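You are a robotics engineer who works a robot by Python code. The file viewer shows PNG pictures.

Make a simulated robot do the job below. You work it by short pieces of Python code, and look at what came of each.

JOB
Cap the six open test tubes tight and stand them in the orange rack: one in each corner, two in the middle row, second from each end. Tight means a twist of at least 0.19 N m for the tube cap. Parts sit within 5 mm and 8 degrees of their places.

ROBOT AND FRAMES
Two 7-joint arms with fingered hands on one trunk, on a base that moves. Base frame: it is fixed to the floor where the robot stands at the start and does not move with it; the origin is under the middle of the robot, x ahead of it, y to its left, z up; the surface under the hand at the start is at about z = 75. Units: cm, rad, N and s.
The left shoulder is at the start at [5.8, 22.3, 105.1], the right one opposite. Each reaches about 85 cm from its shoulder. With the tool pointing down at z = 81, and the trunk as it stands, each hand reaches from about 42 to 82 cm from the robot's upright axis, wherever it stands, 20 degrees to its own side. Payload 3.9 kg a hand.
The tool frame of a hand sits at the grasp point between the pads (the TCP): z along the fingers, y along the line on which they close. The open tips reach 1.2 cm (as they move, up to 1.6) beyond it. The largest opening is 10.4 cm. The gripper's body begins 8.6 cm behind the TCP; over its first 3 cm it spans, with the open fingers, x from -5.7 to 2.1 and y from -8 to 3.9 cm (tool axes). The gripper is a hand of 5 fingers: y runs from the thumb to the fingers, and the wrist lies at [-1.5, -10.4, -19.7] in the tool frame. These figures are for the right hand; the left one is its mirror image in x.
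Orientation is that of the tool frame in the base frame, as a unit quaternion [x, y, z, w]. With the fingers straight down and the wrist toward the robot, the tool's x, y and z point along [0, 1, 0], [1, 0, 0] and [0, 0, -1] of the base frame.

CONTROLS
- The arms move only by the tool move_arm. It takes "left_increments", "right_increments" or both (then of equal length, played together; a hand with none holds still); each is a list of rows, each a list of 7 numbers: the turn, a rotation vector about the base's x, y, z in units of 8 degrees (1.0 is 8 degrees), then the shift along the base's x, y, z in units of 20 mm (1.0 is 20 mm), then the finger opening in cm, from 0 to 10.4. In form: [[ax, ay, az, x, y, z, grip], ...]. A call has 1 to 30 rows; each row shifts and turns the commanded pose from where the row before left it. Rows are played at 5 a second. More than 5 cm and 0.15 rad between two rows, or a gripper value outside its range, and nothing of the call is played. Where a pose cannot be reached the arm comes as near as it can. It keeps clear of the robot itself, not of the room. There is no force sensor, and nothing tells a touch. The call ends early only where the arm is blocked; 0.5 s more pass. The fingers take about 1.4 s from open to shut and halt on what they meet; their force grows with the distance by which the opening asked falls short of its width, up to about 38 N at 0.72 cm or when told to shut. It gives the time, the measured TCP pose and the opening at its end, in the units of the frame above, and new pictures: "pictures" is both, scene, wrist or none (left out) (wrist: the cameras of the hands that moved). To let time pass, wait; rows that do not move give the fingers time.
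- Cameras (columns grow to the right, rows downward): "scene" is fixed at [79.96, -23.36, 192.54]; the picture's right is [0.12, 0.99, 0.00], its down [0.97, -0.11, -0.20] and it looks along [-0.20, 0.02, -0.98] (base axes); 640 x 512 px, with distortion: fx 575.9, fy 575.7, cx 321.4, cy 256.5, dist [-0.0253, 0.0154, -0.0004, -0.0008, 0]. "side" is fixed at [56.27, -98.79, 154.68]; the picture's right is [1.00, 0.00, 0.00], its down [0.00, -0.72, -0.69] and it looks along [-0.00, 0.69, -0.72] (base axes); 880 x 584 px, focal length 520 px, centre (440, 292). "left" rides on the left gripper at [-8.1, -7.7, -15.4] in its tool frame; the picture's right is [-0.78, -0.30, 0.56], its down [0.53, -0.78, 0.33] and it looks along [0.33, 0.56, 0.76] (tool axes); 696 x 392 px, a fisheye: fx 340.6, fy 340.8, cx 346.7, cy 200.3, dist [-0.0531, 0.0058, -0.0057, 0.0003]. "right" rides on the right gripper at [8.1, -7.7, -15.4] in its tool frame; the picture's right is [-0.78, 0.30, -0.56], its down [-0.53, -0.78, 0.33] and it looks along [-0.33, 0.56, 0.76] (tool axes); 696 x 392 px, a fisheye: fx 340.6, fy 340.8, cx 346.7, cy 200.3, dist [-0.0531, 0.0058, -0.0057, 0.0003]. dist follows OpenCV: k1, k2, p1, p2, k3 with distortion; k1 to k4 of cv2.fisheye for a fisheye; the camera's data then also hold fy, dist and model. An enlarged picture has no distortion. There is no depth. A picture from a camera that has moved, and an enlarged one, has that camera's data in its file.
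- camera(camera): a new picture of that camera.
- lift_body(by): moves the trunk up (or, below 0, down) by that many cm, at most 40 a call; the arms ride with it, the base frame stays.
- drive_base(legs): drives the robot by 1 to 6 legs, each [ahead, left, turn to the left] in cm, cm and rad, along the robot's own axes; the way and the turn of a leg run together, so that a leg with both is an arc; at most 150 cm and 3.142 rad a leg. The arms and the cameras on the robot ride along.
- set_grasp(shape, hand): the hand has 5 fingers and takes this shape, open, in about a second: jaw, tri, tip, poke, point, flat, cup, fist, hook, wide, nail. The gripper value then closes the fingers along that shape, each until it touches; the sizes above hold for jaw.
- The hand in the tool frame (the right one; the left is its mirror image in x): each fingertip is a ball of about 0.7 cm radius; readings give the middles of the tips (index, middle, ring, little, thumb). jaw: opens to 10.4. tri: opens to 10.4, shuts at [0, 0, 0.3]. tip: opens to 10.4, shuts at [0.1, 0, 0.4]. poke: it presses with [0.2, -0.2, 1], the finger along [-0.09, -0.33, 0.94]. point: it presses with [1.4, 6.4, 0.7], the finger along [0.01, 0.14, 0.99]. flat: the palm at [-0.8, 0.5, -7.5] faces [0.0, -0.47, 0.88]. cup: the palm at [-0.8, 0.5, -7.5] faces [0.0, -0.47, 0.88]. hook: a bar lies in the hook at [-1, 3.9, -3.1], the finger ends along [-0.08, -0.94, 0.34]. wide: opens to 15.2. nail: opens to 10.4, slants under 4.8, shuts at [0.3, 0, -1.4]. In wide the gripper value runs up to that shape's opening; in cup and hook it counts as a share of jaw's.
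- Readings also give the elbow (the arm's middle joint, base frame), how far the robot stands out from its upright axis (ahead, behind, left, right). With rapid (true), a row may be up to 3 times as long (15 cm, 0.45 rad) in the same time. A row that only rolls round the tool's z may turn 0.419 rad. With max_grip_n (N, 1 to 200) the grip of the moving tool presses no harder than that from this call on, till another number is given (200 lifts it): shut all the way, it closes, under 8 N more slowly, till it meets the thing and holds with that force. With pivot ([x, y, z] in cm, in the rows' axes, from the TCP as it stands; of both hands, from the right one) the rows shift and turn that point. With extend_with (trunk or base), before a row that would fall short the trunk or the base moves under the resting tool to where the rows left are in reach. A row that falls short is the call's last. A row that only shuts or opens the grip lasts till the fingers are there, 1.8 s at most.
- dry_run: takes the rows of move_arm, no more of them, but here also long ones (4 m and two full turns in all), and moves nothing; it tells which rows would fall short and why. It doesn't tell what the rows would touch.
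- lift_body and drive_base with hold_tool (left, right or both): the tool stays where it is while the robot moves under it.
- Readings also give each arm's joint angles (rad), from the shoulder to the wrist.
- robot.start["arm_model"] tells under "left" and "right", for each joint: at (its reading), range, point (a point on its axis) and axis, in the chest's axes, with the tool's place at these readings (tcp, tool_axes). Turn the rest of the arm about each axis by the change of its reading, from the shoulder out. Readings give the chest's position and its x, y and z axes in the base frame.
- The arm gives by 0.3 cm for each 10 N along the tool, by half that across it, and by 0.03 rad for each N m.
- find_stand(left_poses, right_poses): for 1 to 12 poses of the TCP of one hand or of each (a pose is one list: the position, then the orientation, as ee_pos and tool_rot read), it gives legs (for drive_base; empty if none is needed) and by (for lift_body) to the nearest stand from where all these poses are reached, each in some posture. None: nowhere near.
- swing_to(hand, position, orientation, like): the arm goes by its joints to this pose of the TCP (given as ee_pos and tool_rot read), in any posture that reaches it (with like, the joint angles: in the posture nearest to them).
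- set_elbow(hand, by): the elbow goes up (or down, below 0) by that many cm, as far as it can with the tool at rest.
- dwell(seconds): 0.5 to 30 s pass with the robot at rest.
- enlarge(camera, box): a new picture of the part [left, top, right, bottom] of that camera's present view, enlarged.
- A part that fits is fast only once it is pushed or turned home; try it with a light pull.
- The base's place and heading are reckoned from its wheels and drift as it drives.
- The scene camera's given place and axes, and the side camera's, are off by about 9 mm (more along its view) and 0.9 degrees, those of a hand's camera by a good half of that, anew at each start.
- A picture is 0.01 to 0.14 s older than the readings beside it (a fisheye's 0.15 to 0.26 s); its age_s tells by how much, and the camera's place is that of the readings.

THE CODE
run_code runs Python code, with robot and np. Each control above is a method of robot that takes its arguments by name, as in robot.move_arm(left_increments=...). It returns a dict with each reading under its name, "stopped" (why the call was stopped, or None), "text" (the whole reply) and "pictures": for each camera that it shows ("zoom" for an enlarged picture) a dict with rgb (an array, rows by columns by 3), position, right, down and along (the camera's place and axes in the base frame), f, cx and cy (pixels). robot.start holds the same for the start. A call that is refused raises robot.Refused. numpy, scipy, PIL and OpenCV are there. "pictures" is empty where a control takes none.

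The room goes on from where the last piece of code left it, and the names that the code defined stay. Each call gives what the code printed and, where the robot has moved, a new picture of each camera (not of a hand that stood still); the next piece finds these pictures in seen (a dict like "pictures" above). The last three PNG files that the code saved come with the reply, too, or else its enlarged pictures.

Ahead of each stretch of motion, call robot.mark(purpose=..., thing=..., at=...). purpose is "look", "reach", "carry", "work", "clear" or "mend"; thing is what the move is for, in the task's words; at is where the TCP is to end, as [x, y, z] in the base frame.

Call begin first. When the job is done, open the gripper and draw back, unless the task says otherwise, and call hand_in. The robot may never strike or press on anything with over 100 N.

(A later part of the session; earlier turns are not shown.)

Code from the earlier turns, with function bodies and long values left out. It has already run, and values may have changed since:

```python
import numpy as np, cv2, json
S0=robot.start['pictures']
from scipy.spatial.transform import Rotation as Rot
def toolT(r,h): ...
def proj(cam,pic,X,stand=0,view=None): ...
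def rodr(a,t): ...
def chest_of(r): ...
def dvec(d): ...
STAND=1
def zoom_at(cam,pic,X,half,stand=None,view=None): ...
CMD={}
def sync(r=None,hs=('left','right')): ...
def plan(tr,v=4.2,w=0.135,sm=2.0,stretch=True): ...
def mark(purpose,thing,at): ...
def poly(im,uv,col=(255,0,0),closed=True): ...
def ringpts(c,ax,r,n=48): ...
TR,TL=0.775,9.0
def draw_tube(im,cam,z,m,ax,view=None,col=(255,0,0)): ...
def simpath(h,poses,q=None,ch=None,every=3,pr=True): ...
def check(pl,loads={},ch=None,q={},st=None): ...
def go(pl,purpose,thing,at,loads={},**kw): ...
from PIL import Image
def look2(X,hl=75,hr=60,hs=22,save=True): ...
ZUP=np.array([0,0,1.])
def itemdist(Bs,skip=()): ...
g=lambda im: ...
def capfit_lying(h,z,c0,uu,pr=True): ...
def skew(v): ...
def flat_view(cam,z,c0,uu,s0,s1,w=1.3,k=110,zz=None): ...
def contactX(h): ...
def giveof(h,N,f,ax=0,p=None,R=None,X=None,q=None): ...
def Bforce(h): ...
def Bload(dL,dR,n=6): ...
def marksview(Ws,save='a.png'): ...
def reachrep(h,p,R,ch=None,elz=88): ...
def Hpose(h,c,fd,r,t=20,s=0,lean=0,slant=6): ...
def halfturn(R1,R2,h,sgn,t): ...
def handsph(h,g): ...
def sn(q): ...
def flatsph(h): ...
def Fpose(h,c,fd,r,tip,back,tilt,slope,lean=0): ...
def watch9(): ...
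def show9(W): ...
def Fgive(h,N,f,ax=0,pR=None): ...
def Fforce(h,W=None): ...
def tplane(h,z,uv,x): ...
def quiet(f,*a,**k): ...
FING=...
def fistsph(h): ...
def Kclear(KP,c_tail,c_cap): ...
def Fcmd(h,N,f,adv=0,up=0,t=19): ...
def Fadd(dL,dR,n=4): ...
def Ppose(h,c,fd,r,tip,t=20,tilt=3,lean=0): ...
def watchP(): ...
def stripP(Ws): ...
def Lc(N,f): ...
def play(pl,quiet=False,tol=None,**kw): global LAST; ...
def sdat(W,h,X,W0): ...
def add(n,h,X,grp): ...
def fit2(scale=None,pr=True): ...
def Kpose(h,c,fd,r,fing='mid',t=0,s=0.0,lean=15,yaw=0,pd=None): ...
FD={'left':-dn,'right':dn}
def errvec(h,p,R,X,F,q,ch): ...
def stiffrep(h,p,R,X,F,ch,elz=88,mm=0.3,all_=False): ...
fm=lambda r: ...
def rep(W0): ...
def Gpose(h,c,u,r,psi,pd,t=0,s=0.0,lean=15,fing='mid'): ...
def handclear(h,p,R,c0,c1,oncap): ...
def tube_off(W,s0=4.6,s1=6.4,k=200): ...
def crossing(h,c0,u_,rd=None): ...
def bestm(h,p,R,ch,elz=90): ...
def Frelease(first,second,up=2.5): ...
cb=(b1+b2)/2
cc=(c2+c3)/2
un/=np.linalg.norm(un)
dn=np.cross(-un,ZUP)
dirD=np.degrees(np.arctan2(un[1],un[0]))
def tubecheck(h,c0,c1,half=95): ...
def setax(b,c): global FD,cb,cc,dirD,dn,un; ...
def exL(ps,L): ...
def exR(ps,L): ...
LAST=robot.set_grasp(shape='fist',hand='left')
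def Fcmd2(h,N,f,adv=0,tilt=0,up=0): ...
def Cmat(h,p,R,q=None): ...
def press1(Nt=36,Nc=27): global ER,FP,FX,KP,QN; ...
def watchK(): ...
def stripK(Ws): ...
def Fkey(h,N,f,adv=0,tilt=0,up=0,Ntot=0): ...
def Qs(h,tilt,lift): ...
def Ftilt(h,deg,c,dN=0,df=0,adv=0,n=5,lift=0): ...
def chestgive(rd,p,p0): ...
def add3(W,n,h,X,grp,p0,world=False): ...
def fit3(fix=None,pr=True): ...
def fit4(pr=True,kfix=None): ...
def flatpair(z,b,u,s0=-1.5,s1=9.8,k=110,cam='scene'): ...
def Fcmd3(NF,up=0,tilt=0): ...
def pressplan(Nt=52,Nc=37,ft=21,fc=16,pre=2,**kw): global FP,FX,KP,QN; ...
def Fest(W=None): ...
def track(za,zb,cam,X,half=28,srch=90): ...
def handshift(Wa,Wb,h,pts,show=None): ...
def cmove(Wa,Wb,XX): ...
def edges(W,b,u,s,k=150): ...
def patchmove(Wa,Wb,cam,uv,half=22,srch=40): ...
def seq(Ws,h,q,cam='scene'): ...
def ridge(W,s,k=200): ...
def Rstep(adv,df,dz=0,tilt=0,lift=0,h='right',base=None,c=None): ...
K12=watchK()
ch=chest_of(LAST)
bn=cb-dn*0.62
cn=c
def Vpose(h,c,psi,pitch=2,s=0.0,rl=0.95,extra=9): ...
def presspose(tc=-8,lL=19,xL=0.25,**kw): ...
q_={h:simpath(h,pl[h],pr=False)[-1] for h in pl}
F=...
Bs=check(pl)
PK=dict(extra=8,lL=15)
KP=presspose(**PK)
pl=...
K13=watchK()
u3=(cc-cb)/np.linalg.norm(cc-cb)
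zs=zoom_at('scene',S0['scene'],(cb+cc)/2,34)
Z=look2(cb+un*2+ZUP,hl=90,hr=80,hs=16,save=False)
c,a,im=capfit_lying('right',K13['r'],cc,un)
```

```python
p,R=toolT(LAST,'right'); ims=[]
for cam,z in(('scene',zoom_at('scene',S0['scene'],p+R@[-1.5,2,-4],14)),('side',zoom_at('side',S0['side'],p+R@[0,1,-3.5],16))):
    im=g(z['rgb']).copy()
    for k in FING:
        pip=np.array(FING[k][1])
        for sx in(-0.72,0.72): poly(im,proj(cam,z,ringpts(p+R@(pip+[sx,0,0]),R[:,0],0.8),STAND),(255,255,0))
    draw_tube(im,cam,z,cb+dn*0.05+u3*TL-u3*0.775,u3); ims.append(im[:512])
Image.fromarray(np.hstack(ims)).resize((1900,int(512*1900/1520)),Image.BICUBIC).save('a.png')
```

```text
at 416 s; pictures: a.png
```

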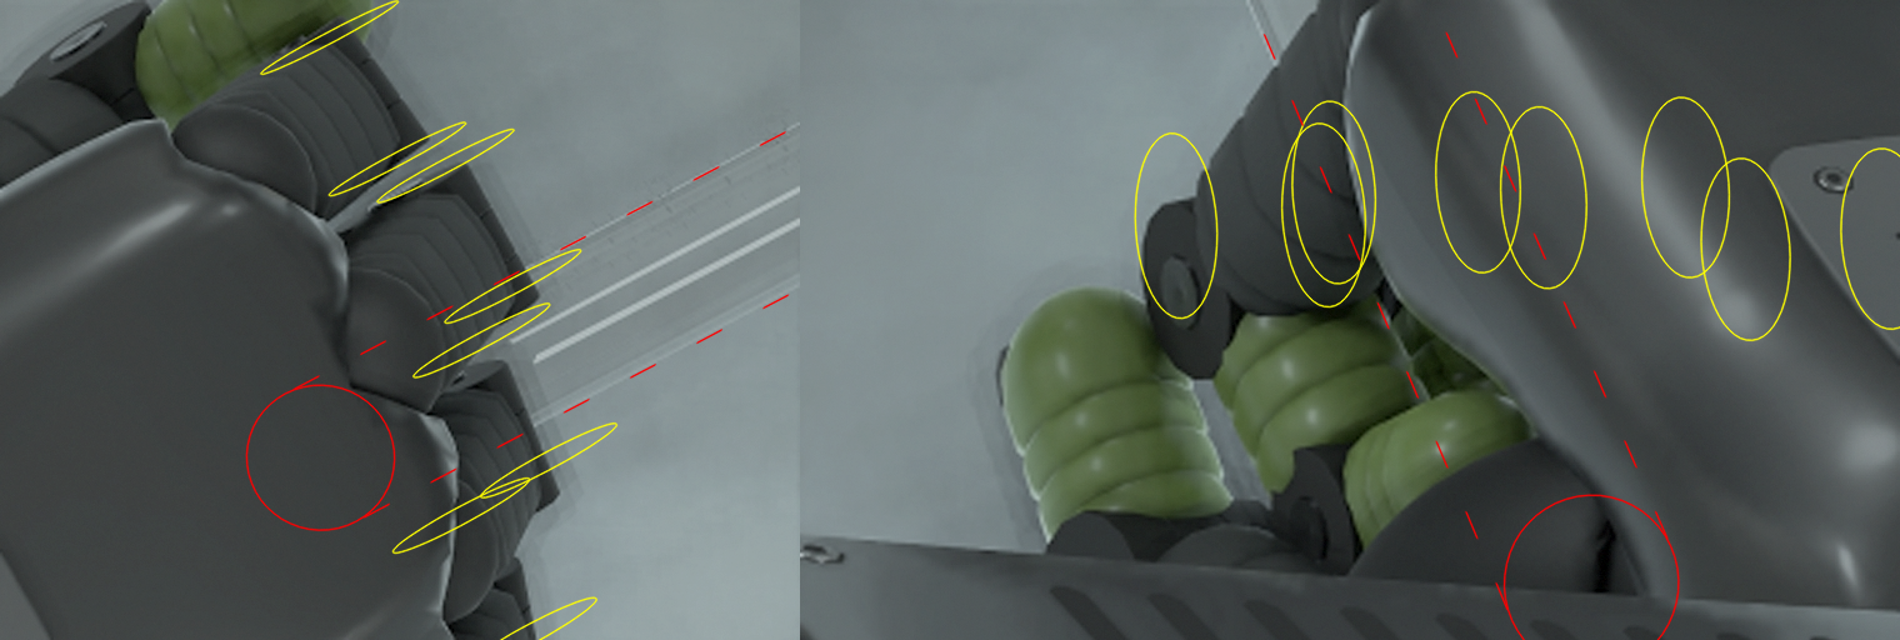

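```python
KP=presspose(**PK); FP=dict(KP); FX={h:KP[h][2] for h in KP}; QN={h:simpath(h,[(KP[h][0],KP[h][1],0)],pr=False)[-1][0] for h in KP}
EV={h:CMD[h][0]-toolT(LAST,h)[0] for h in CMD}; ER={h:Rot.from_matrix(CMD[h][1]@toolT(LAST,h)[1].T).as_rotvec() for h in CMD}
EV['right']=np.array([0.03,-0.05,0.25]); EV['left']=EV['left']+dn*0.06
def keys(K):
    o={h:[(*CMD[h],0.0)] for h in('left','right')}
    for (Nr,fr,ur),(Nl,fl,ul,al) in K:
        NF={'right':(Nr,fr),'left':(Nl,fl)}; o['right'].append(Fcmd3(NF,up=ur)['right']); p,R,g_=Fcmd3(NF,up=ul)['left']; o['left'].append((p+dvec(dirD+137)*al,R,g_))
    return o
pl=keys([((0,0,0.6),(0,0,0.6,0)),((0,0,0.2),(0,0,0.4,0)),((4,0,0),(0,0,0.25,0)),((13,1,0),(1,0,0,0)),((23,2,0),(10,1,0,0.03)),((32,3,0),(20,2,0,0.1)),((37,4,0),(28,3,0,0.2)),((38,5,0),(32,4,0,0.3))])
mark('work','tube cap',FP['left'][0]); play(pl)
def watchK():
    o={'rd':LAST,'cmd':dict(CMD)}; m=(cb+cc)/2; o['side']=zoom_at('side',S0['side'],m+ZUP,26); o['scene']=zoom_at('scene',S0['scene'],m+ZUP,30); return o
def stripK(Ws):
    w=min(600,1800//len(Ws)); rs=lambda im:cv2.resize(g(im),(w,int(round(im.shape[0]*w/im.shape[1]))),interpolation=cv2.INTER_CUBIC)
    fl=lambda W:np.repeat(np.vstack([flat_view('scene',W['scene'],cb,un,1.2,7.2,w=1.3,k=w/6.0)[:,:w],flat_view('side',W['side'],cb,un,5.5,10,w=1.3,k=w/4.5)[:,:w]])[...,None],3,2)
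    im=np.vstack([np.hstack([rs(W['side']['rgb'][:420,100:700]) for W in Ws]),np.hstack([rs(W['scene']['rgb'][80:420,80:530]) for W in Ws]),np.hstack([fl(W) for W in Ws])]); Image.fromarray(im).save('a.png')
PR_=[('scene',(1.9,1.8,-1.9)),('scene',(0.78,3.0,-3.5)),('scene',(-4.2,2.2,-4.5)),('scene',(1.2,3.3,-8.2)),('side',(1.9,1.8,-1.9)),('side',(1.5,2.5,-3.5)),('side',(1.2,3.6,-8.2))]
K14=watchK(); stripK([K13,K14]); cmove(K13,K14,FX)
for h in FP: print(Fforce(h))
print(crossing('left',cb,un),LAST['right_fingertips'],LAST['chest axes'][0])
```

```text
left t=417.6 pos [ 45.69 -36.25  74.45] err [0.27 0.03 1.38] rot err [-0.03 -0.01 -0.  ] grip 0.00
right t=417.6 pos [ 47.85 -46.02  74.02] err [0.1  0.23 1.53] rot err [ 0.02 -0.03  0.  ] grip 9.63
right tcp [ 0.09 -0.05 -1.03] corr [-0.02  0.12  0.15] contact fwd 0.05 ax -0.08 up -0.99 | d(err) [0.26 0.11 1.89] along FD 0.29
left tcp [-0.05 -0.28 -0.78] corr [-0.11 -0.01  0.06] contact fwd 0.15 ax -0.21 up -0.76 | d(err) [ 0.3  -0.09  1.72] along FD -0.24
right N 40 push 10 axial 4 | give [0.13 0.18 1.78] [ 23. -39.   5.] resid [ 0.5 -0.5 -0.5  0.8 -0.2  0.8] | real-plan [-0.08  0.07 -0.09] [-2. -0.  1.]
left N 35 push 3 axial 7 | give [ 0.36 -0.11  1.66] [-32. -17.   3.] resid [-0.2 -0.1 -0.   0.2 -0.4  0.4] | real-plan [-0.08 -0.15 -0.12] [-3.  1. -3.]
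along tube 8.61 along link 0.34 dist 2.03 slope -8.2 [[0.62, -0.46, -5.71], [-0.9, -0.71, -5.83], [-2.52, -1.0, -6.3], [-3.66, -0.96, -6.59], [1.94, 1.85, -1.91]] [0.9212, -0.3844, -0.0604]
at 418 s; pictures: scene, right, left, side, a.png
```

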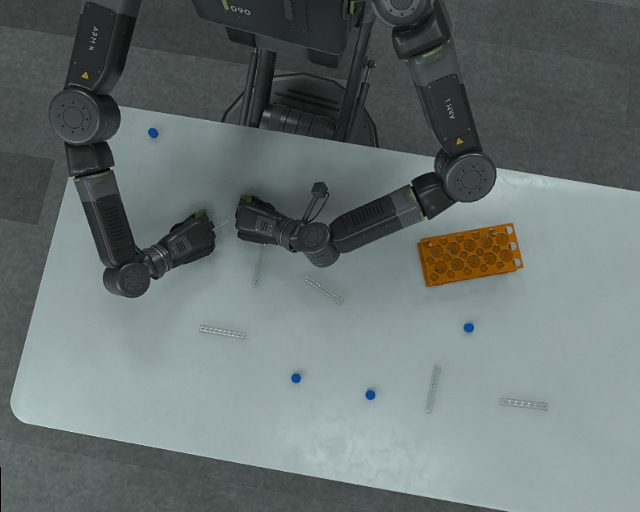

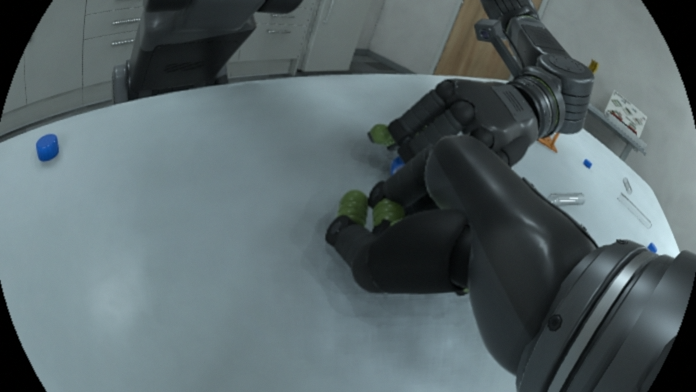

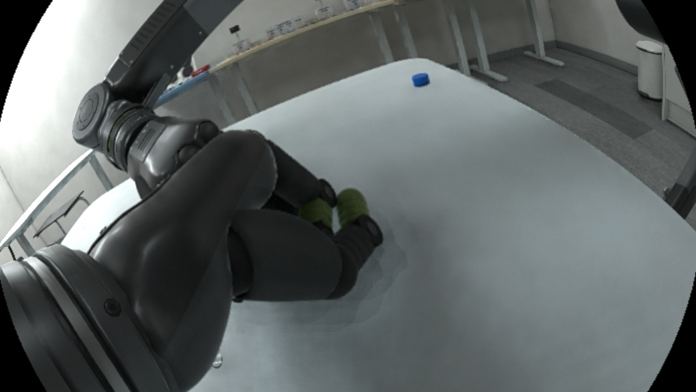

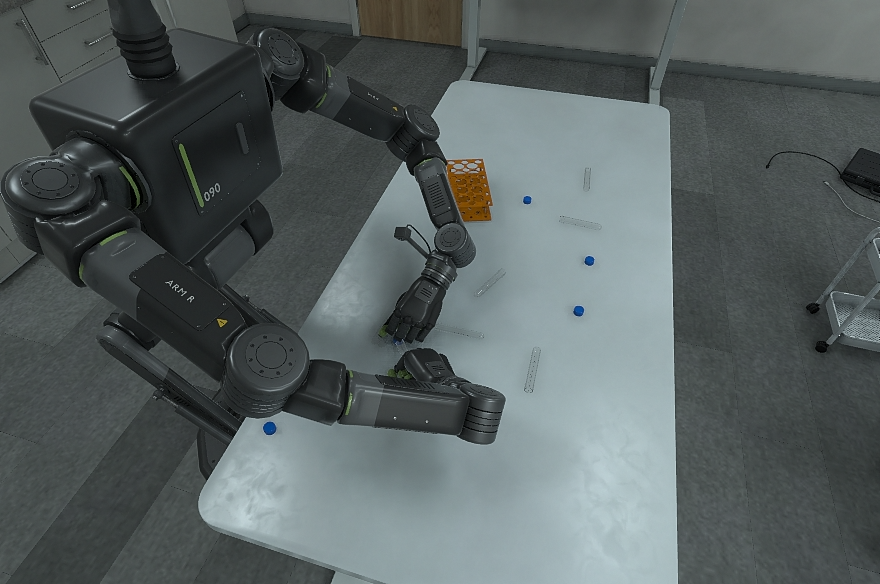

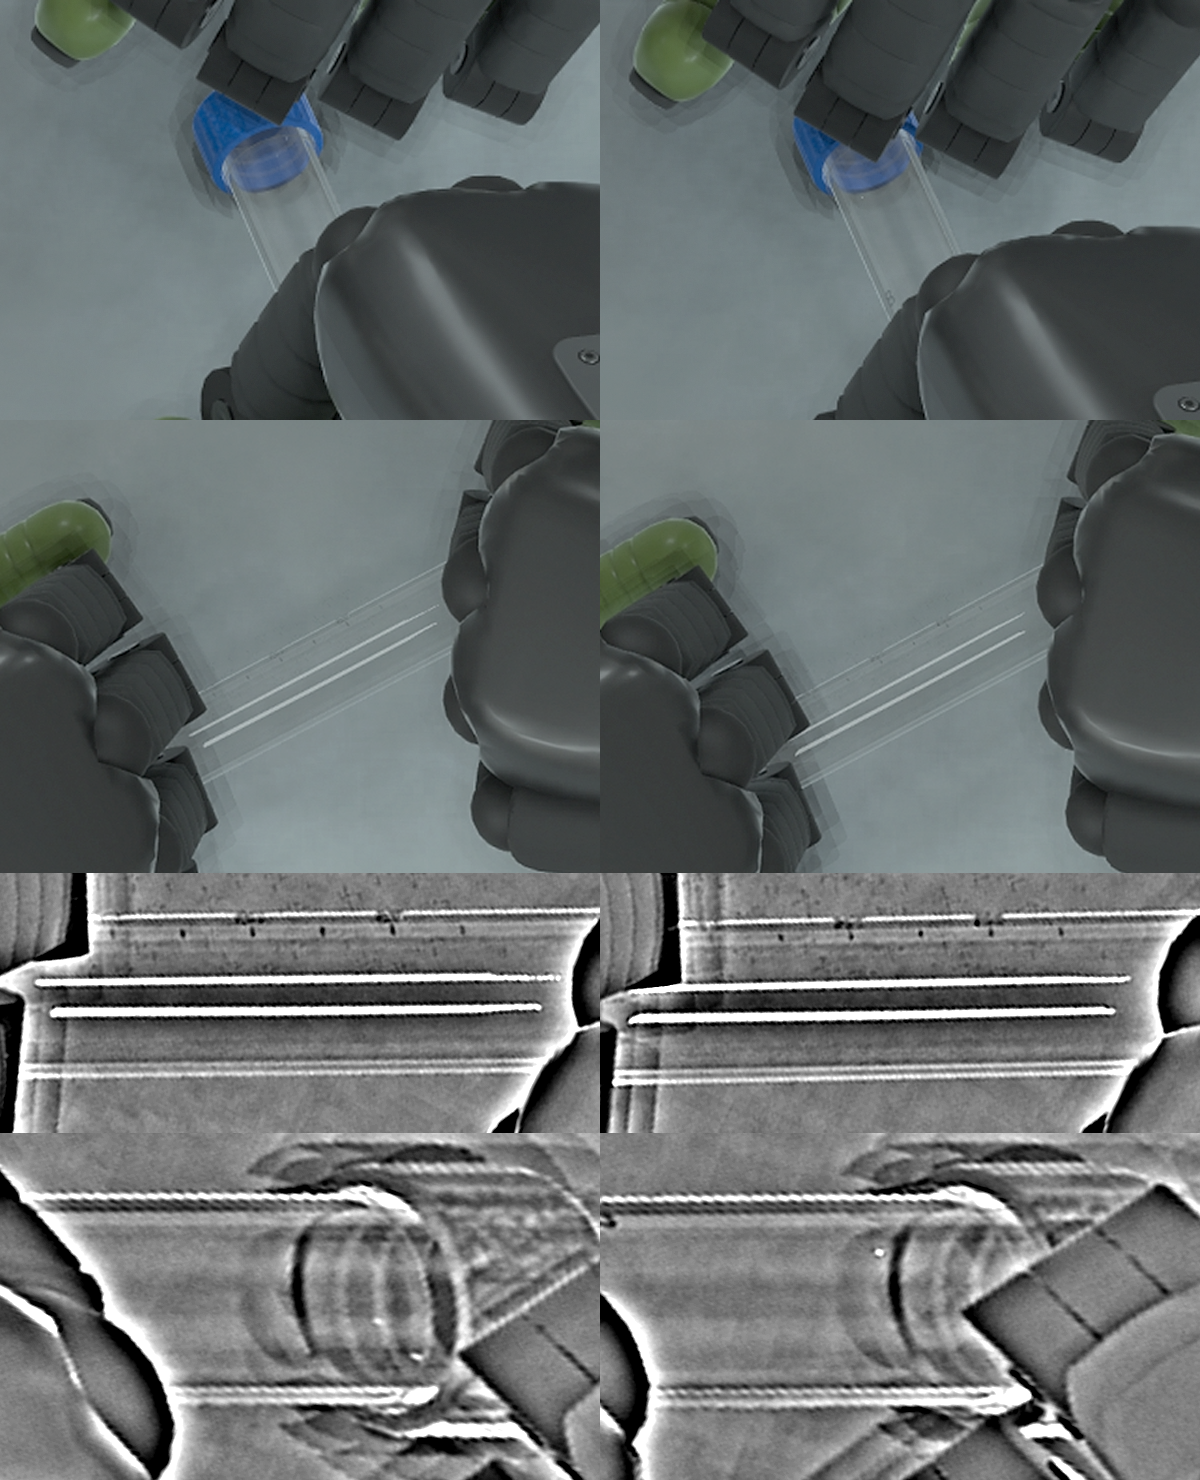

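```python
def Sstep(h,adv,dz,dN,df,al=0):
    p,R=CMD[h]; gv=Fgive(h,dN,df); return (p+FD[h]*adv-ZUP*dz+(dvec(dirD+137)*al),Rot.from_rotvec(-gv[3:]).as_matrix()@R,0.0)
T_=np.linspace(0,1,6); Tn=np.minimum(1,T_*2)
pl={'left':[Sstep('left',0.7*t,0.2*n,4*n,8*t,0.08*n) for t,n in zip(T_,Tn)],'right':[Sstep('right',0.12*t,0.22*n,6*n,4*t) for t,n in zip(T_,Tn)]}
mark('work','tube cap',FP['left'][0]); play(pl)
K15=watchK(); stripK([K14,K15]); cmove(K14,K15,FX)
for h in FP: print(Fforce(h))
print(crossing('left',cb,un),LAST['right_fingertips'],LAST['chest axes'][0])
```

```text
left t=418.5 pos [ 46.05 -36.49  74.48] err [1.31 0.13 1.61] rot err [-0.04 -0.02  0.01] grip 0.00
right t=418.5 pos [ 48.36 -46.19  74.14] err [0.5  0.02 1.87] rot err [ 0.03 -0.05  0.01] grip 9.63
time: 418.5
left_ee_pos: [46.05, -36.49, 74.48]
left_tool_rot: [0.948, -0.15, -0.213, 0.185]
left_grip_width: 0.0
left_shape: fist
left_fingertips: [[-0.65, -0.5, -5.84], [0.85, -0.8, -5.65], [2.52, -1.01, -6.39], [3.68, -0.97, -6.67], [-1.91, 1.79, -2.03]]
left_joint angles: [0.78, 0.684, -1.258, 1.63, 2.084, -0.808, -1.068]
left_elbow: [49.24, 5.89, 94.05]
right_ee_pos: [48.36, -46.19, 74.14]
right_tool_rot: [-0.161, 0.952, 0.15, -0.212]
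right_grip_width: 9.63
right_shape: fist
right_fingertips: [[0.62, -0.46, -5.71], [-0.91, -0.81, -5.59], [-2.58, -0.95, -6.21], [-3.66, -0.96, -6.59], [1.94, 1.85, -1.91]]
right_joint angles: [1.187, 0.199, -1.607, 0.7, 2.292, -1.733, -1.744]
right_elbow: [33.64, -61.77, 99.72]
left joints allow a turn about the tool's z of: [2.443, -0.349]
right joints allow a turn about the tool's z of: [4.538, -0.175]
trunk travel left (down, up): [-25.7, 13.4]
robot x, y, heading: [14.04, -24.16, -0.389]
stands out: [62.1, 39.0, 49.1, 33.4]
chest position: [13.3, -24.13, 114.1]
chest axes: [[0.9207, -0.3842, -0.0684], [0.3851, 0.9229, -0.0005], [0.0633, -0.0259, 0.9977]]
stopped in row 2 (right hand): the arm was blocked; the commanded pose is now the measured one
Traceback (most recent call last):
  File "code305", line 5, in <module>
    mark('work','tube cap',FP['left'][0]); play(pl)
                                           ~~~~^^^^
  File "code244", line 17, in play
    if bad: print(r['text']); raise RuntimeError('move fell short or stopped')
                              ^^^^^^^^^^^^^^^^^^^^^^^^^^^^^^^^^^^^^^^^^^^^^^^^
RuntimeError: move fell short or stopped
at 419 s; pictures: scene, right, left, side
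```

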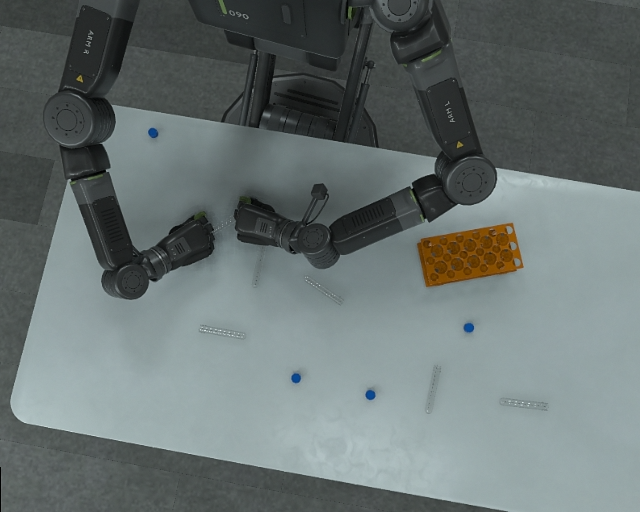

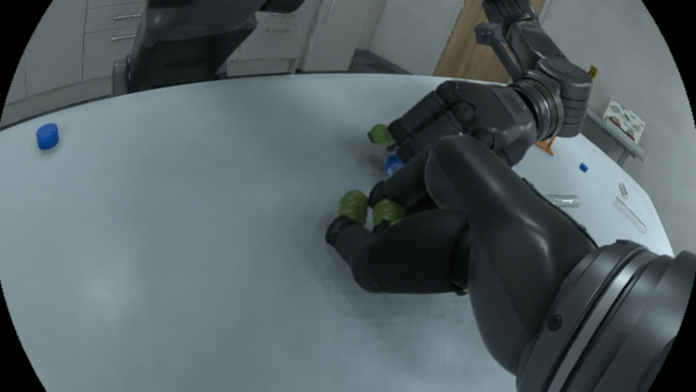

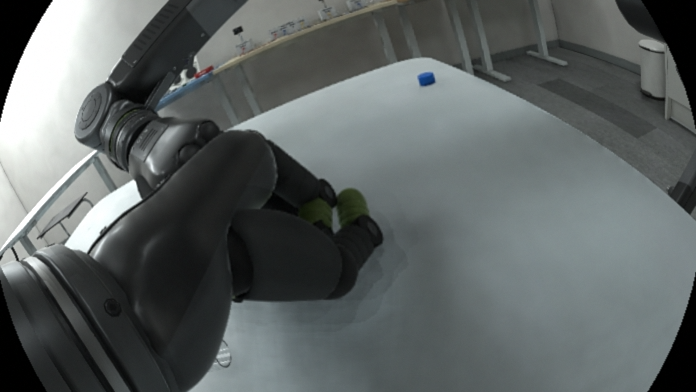

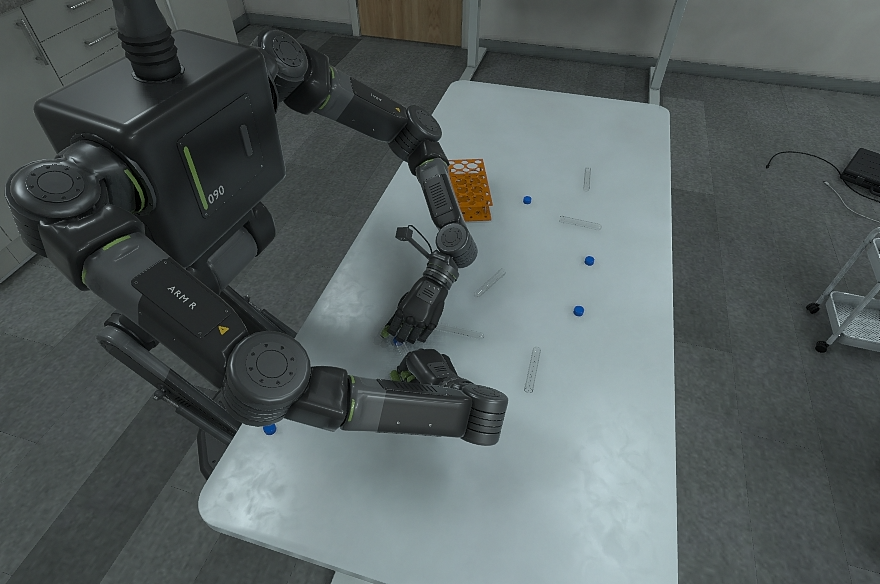

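```python
sync(); K15=watchK(); stripK([K14,K15]); cmove(K14,K15,FX)
print(crossing('left',cb,un))
def ridge2(W,s,k=200):
    f=flat_view('scene',W['scene'],cb,un,s-0.4,s+0.4,w=1.5,k=k).astype(float).mean(1); y=1.5-np.arange(len(f))/k; m=(f>235); i=np.where(m)[0]; gr=np.split(i,np.where(np.diff(i)>2)[0]+1); return [round(y[x].mean(),2) for x in gr if len(x)>3]
for W in(K13,K14,K15): print([ridge2(W,s) for s in(2.6,5.4)])
```

```text
right tcp [ 0.48 -0.19  0.04] corr [-0.03 -0.02 -0.08] contact fwd 0.34 ax -0.34 up 0.09 | d(err) [-0.13 -0.25 -1.61] along FD -0.22
left tcp [ 0.32 -0.24  0.14] corr [-0.04 -0.    0.11] contact fwd -0.21 ax -0.32 up 0.15 | d(err) [-0.31 -0.03 -1.27] along FD 0.30
along tube 8.05 along link 0.66 dist 2.11 slope -8.6
[[np.float64(0.22), np.float64(-0.08)], [np.float64(0.26), np.float64(-0.06)]]
[[np.float64(0.17), np.float64(-0.13)], [np.float64(0.23), np.float64(-0.09)]]
[[np.float64(-0.37)], []]
at 419 s; pictures: a.png
```

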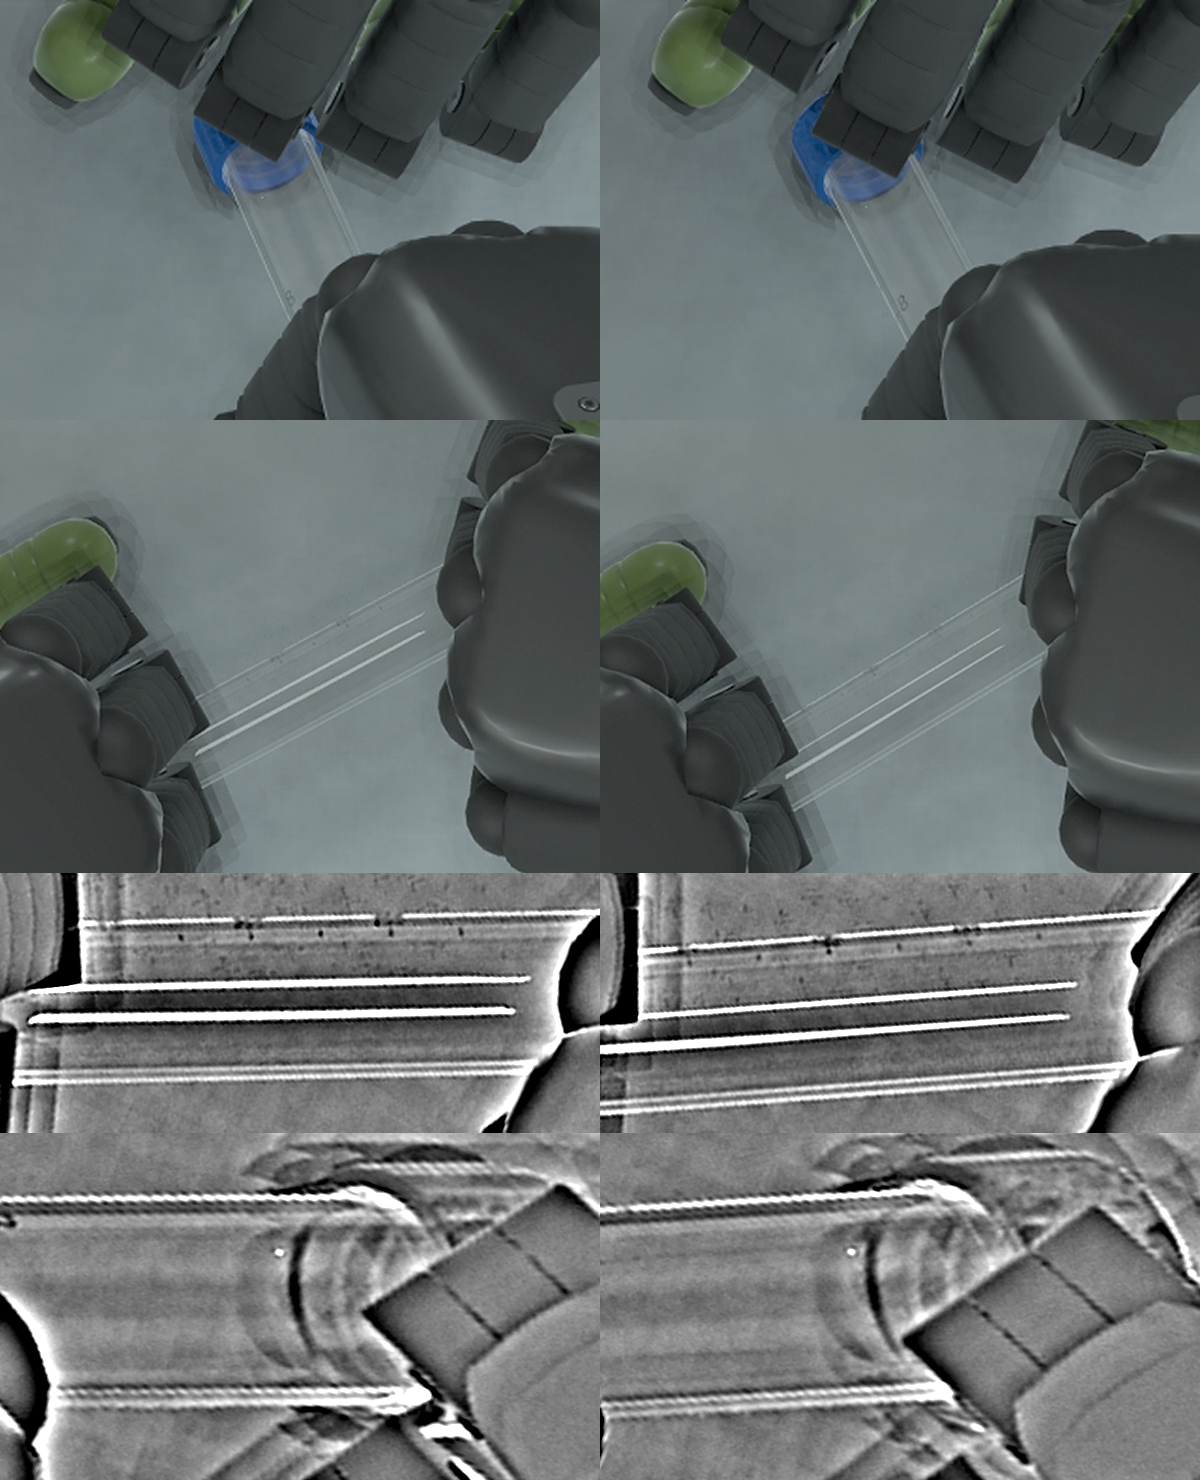

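```python
setax(cb-dn*0.40-un*0.2,cc+dn*0.12-un*0.2); KP=presspose(**PK)
pl=plan({h:[(CMD[h][0]+ZUP*0.8,CMD[h][1],0.0,2),(KP[h][0]+ZUP*0.85+[0.15,0,0],KP[h][1],0.0,2)] for h in KP},sm=1.0)
go(pl,'mend','tube cap',KP['left'][0]+ZUP*0.6)
K16=watchK(); u3=(cc-cb)/np.linalg.norm(cc-cb); zs=zoom_at('scene',S0['scene'],(cb+cc)/2,34)
Image.fromarray(np.vstack([flatpair(zs,cb,u3),flatpair(zoom_at('side',S0['side'],(cb+cc)/2,26),cb,u3,cam='side')])).save('a.png')
cmove(K15,K16,FX); cmove(K13,K16,FX); print(simpath('right',[(KP['right'][0],KP['right'][1],0)],pr=False)[-1][0])
```

```text
tail [ 51.26 -45.23] cap [ 47.48 -37.3 ] len 8.79 dir 115.5
rows 5 | every row is in reach
right t=421.1 pos [ 48.37 -46.3   74.62] err [-0.21 -0.01 -0.34] rot err [-0.01  0.02 -0.  ] grip 9.63
left t=421.1 pos [ 45.64 -36.39  75.21] err [-0.19  0.04 -0.21] rot err [ 0.01  0.01 -0.  ] grip 0.00
right tcp [ 0.   -0.17  0.4 ] corr [-0.01 -0.06 -0.08] contact fwd -0.01 ax -0.02 up 0.31 | d(err) [-0.21 -0.07 -0.42] along FD -0.23
left tcp [-0.31  0.2   0.63] corr [ 0.1  0.1 -0.1] contact fwd 0.11 ax 0.33 up 0.59 | d(err) [-0.09  0.14 -0.31] along FD 0.02
right tcp [ 0.57 -0.43 -0.57] corr [-0.06  0.02  0.01] contact fwd 0.37 ax -0.45 up -0.58 | d(err) [-0.08 -0.22 -0.12] along FD -0.17
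left tcp [-0.05 -0.32 -0.01] corr [-0.06  0.09  0.07] contact fwd 0.05 ax -0.18 up -0.02 | d(err) [-0.11  0.02  0.14] along FD 0.09
[ 1.19  0.13 -1.62  0.59  2.27 -1.81 -1.8 ]
at 421 s; pictures: scene, right, left, side, a.png
```

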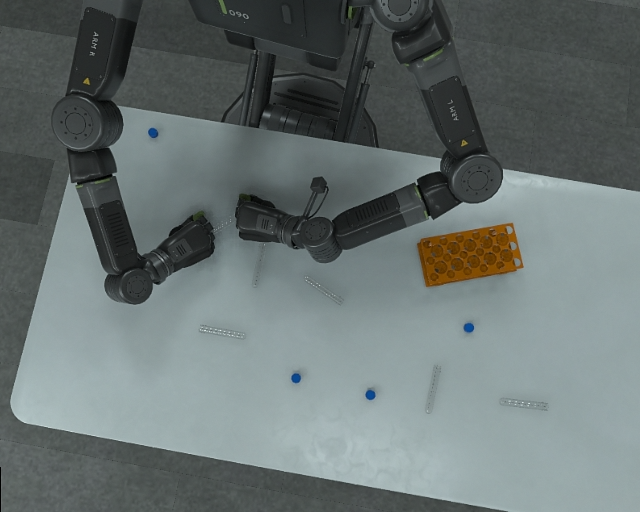

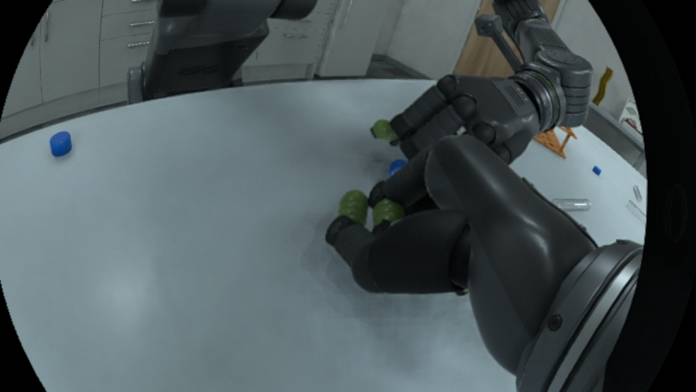

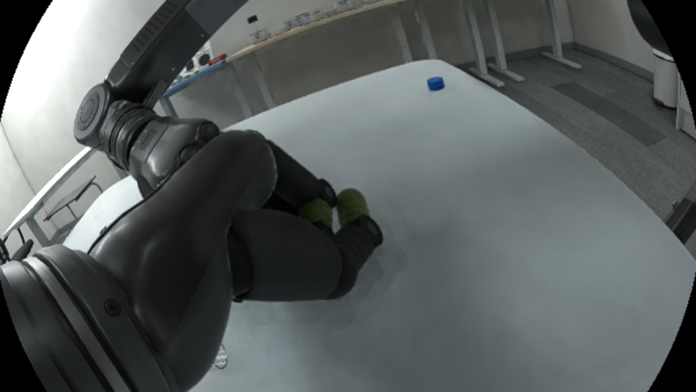

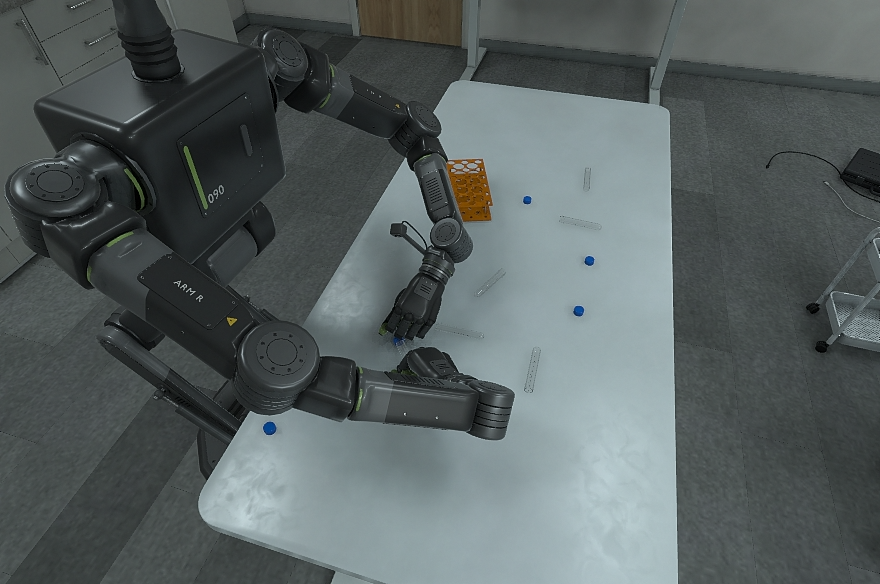

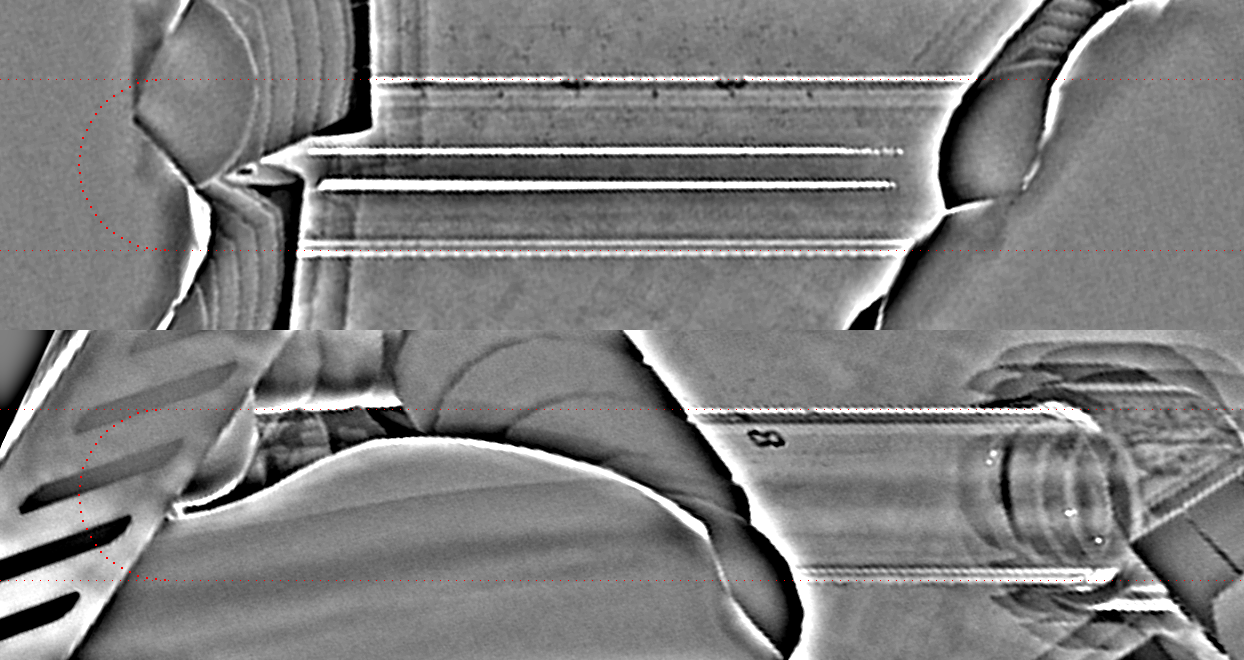

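```python
KP=presspose(**PK); FP=dict(KP); FX={h:KP[h][2] for h in KP}; QN={h:simpath(h,[(KP[h][0],KP[h][1],0)],pr=False)[-1][0] for h in KP}
ER={h:Rot.from_matrix(CMD[h][1]@toolT(LAST,h)[1].T).as_rotvec() for h in CMD}
EV={'right':np.array([0.11,0.17,0.37]),'left':np.array([0.21,-0.09,0.19])}
Nr,Nl=35.5,34
pl=keys([((0,0,0.15),(0,0,0.35,0)),((4,0,0),(0,0,0.2,0)),((13,1,0),(1,0,0,0)),((23,2,0),(11,1,0,0.03)),((31,3,0),(22,2,0,0.1)),((Nr,4,0),(31,4,0,0.2)),((Nr,5,0),(Nl,7,0,0.3)),((Nr,6,0),(Nl,11,0,0.3)),((Nr,7,0),(Nl,15,0,0.3)),((Nr,8,0),(Nl,19,0,0.3))])
go(pl,'work','tube cap',FP['left'][0])
K17=watchK(); stripK([K16,K17]); cmove(K16,K17,FX)
for h in FP: print(Fforce(h))
print(crossing('left',cb,un),LAST['right_fingertips'],LAST['chest axes'][0])
```

```text
rows 10 | every row is in reach
left t=423.5 pos [ 45.4  -36.73  74.67] err [0.74 0.04 1.82] rot err [-0.03 -0.02  0.01] grip 0.00
right t=423.5 pos [ 48.32 -45.98  74.16] err [-0.13  0.15  1.35] rot err [ 0.02 -0.03  0.01] grip 9.63
right tcp [-0.03  0.23 -0.46] corr [ 0.02 -0.09  0.  ] contact fwd 0.05 ax 0.24 up -0.40 | d(err) [0.1  0.07 1.69] along FD 0.12
left tcp [-0.25 -0.41 -0.67] corr [-0.01 -0.07 -0.13] contact fwd 0.45 ax -0.25 up -0.64 | d(err) [ 0.91 -0.08  1.89] along FD -0.79
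right N 41 push 12 axial 8 | give [-0.02  0.32  1.72] [ 25. -38.   9.] resid [ 0.6 -0.7 -0.4  0.2 -0.4  1.1] | real-plan [-0.11  0.31  0.05] [-0. -3.  4.]
left N 40 push 13 axial 5 | give [ 0.95 -0.05  2.01] [-32. -24.  13.] resid [-0.3 -0.4 -0.2 -0.3 -0.2  0.8] | real-plan [-0.28 -0.3   0.1 ] [  1.  -7. -11.]
along tube 8.89 along link -0.09 dist 2.22 slope -7.6 [[0.62, -0.46, -5.71], [-0.94, -0.75, -5.77], [-2.51, -1.01, -6.26], [-3.66, -0.96, -6.59], [1.94, 1.85, -1.91]] [0.9212, -0.3845, -0.0604]
at 424 s; pictures: scene, right, left, side, a.png
```

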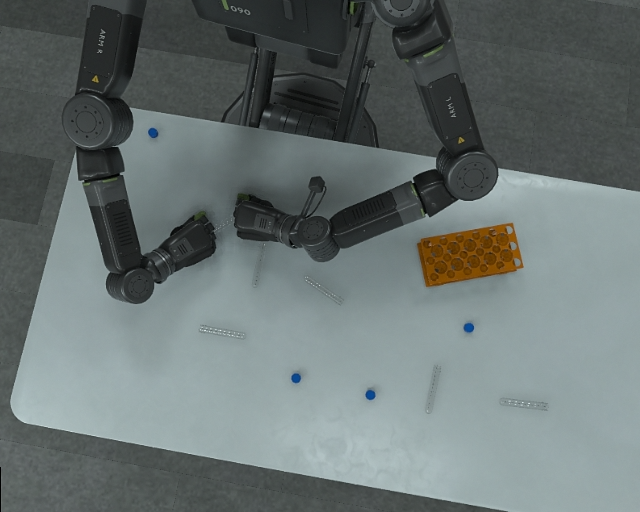

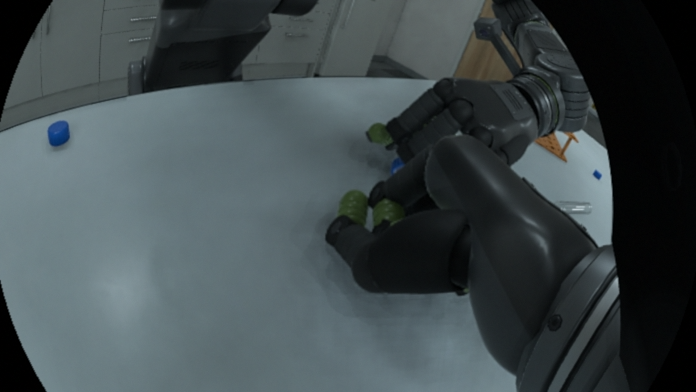

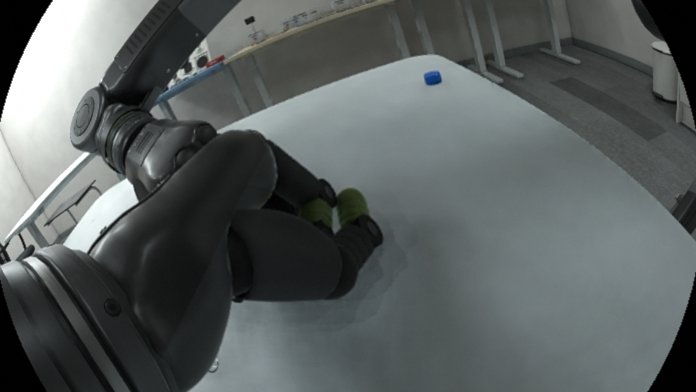

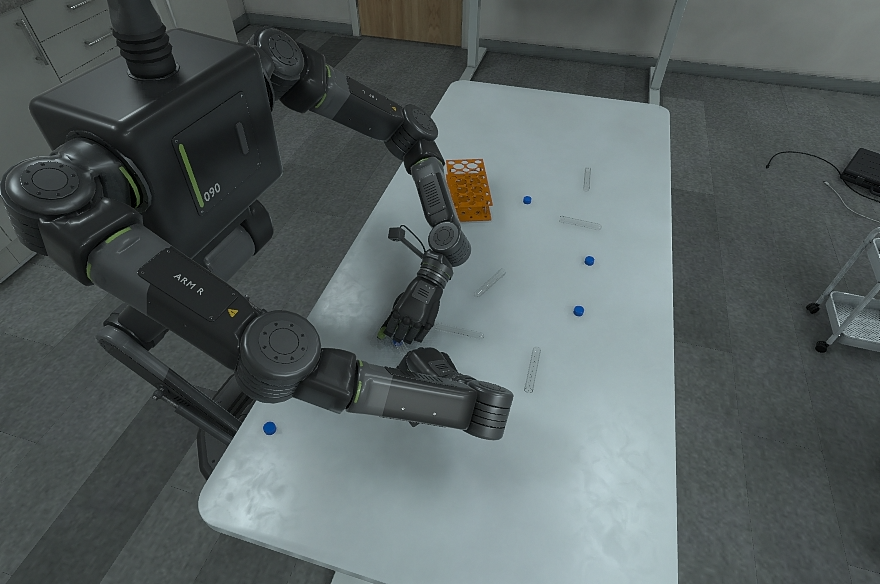

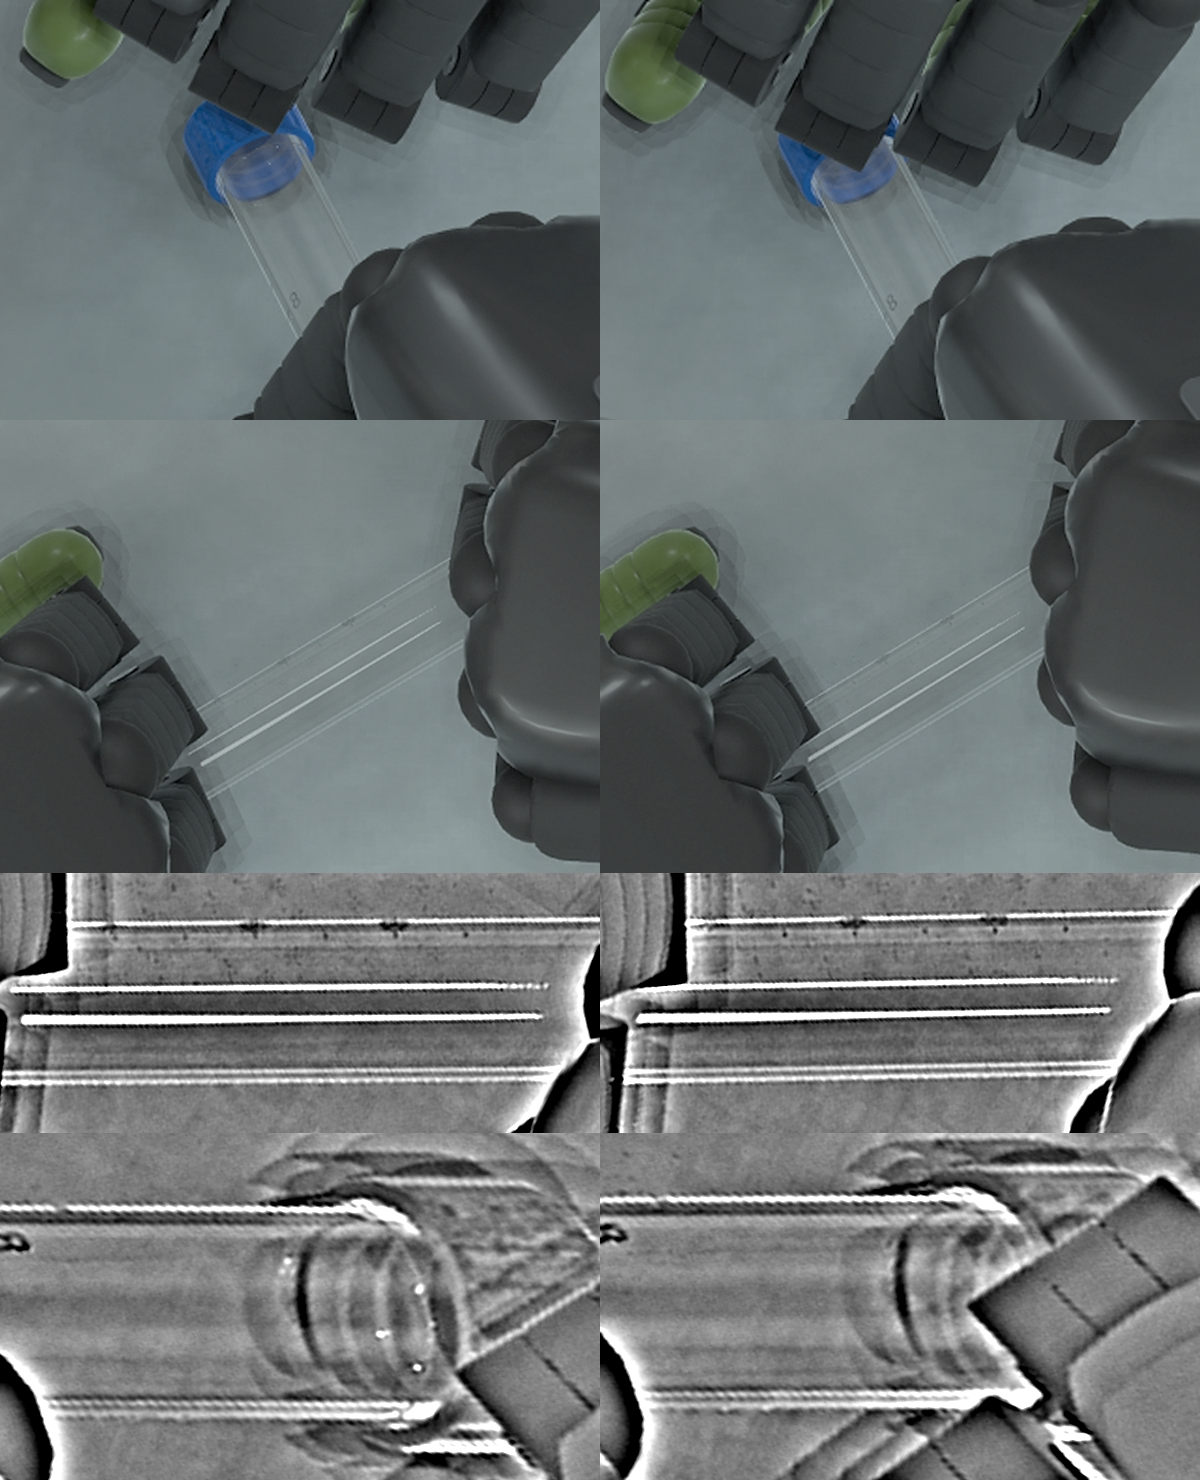

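```python
T_=np.linspace(0,1,4)
pl={'left':[Sstep('left',0.36*t,-0.08*t,-1*t,4*t) for t in T_],'right':[Sstep('right',0,0,0,0) for t in T_]}
mark('work','tube cap',FP['left'][0]); play(pl)
K18=watchK(); stripK([K16,K17,K18]); cmove(K17,K18,FX)
for h in FP: print(Fforce(h))
print(crossing('left',cb,un),LAST['right_fingertips'],LAST['chest axes'][0])
```

```text
left t=424.4 pos [ 45.79 -36.98  74.67] err [ 1.45 -0.06  1.74] rot err [-0.03 -0.02  0.02] grip 0.00
right t=424.4 pos [ 48.91 -46.54  74.14] err [ 0.46 -0.41  1.33] rot err [ 0.03 -0.04  0.  ] grip 9.63
time: 424.4
left_ee_pos: [45.79, -36.98, 74.67]
left_tool_rot: [0.952, -0.125, -0.206, 0.188]
left_grip_width: 0.0
left_shape: fist
left_fingertips: [[-0.65, -0.5, -5.84], [0.93, -0.66, -5.39], [2.52, -1.01, -6.39], [3.68, -0.97, -6.67], [-1.91, 1.79, -2.03]]
left_joint angles: [0.764, 0.693, -1.251, 1.67, 2.033, -0.75, -1.002]
left_elbow: [48.91, 6.48, 93.95]
right_ee_pos: [48.91, -46.54, 74.14]
right_tool_rot: [-0.186, 0.948, 0.145, -0.214]
right_grip_width: 9.63
right_shape: fist
right_fingertips: [[0.62, -0.46, -5.71], [-0.89, -0.82, -5.61], [-2.51, -1.01, -6.26], [-3.66, -0.96, -6.59], [1.94, 1.85, -1.91]]
right_joint angles: [1.189, 0.133, -1.592, 0.588, 2.25, -1.808, -1.808]
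right_elbow: [34.44, -59.8, 99.63]
left joints allow a turn about the tool's z of: [2.443, -0.349]
right joints allow a turn about the tool's z of: [4.363, -0.175]
trunk travel left (down, up): [-25.7, 13.4]
robot x, y, heading: [14.04, -24.16, -0.389]
stands out: [63.0, 39.0, 49.3, 31.1]
chest position: [13.35, -24.21, 114.17]
chest axes: [[0.9207, -0.384, -0.0694], [0.3849, 0.9229, -0.0003], [0.0642, -0.0265, 0.9976]]
stopped in row 2 (right hand): the arm was blocked; the commanded pose is now the measured one
Traceback (most recent call last):
  File "code309", line 3, in <module>
    mark('work','tube cap',FP['left'][0]); play(pl)
                                           ~~~~^^^^
  File "code244", line 17, in play
    if bad: print(r['text']); raise RuntimeError('move fell short or stopped')
                              ^^^^^^^^^^^^^^^^^^^^^^^^^^^^^^^^^^^^^^^^^^^^^^^^
RuntimeError: move fell short or stopped
at 425 s; pictures: scene, right, left, side
```

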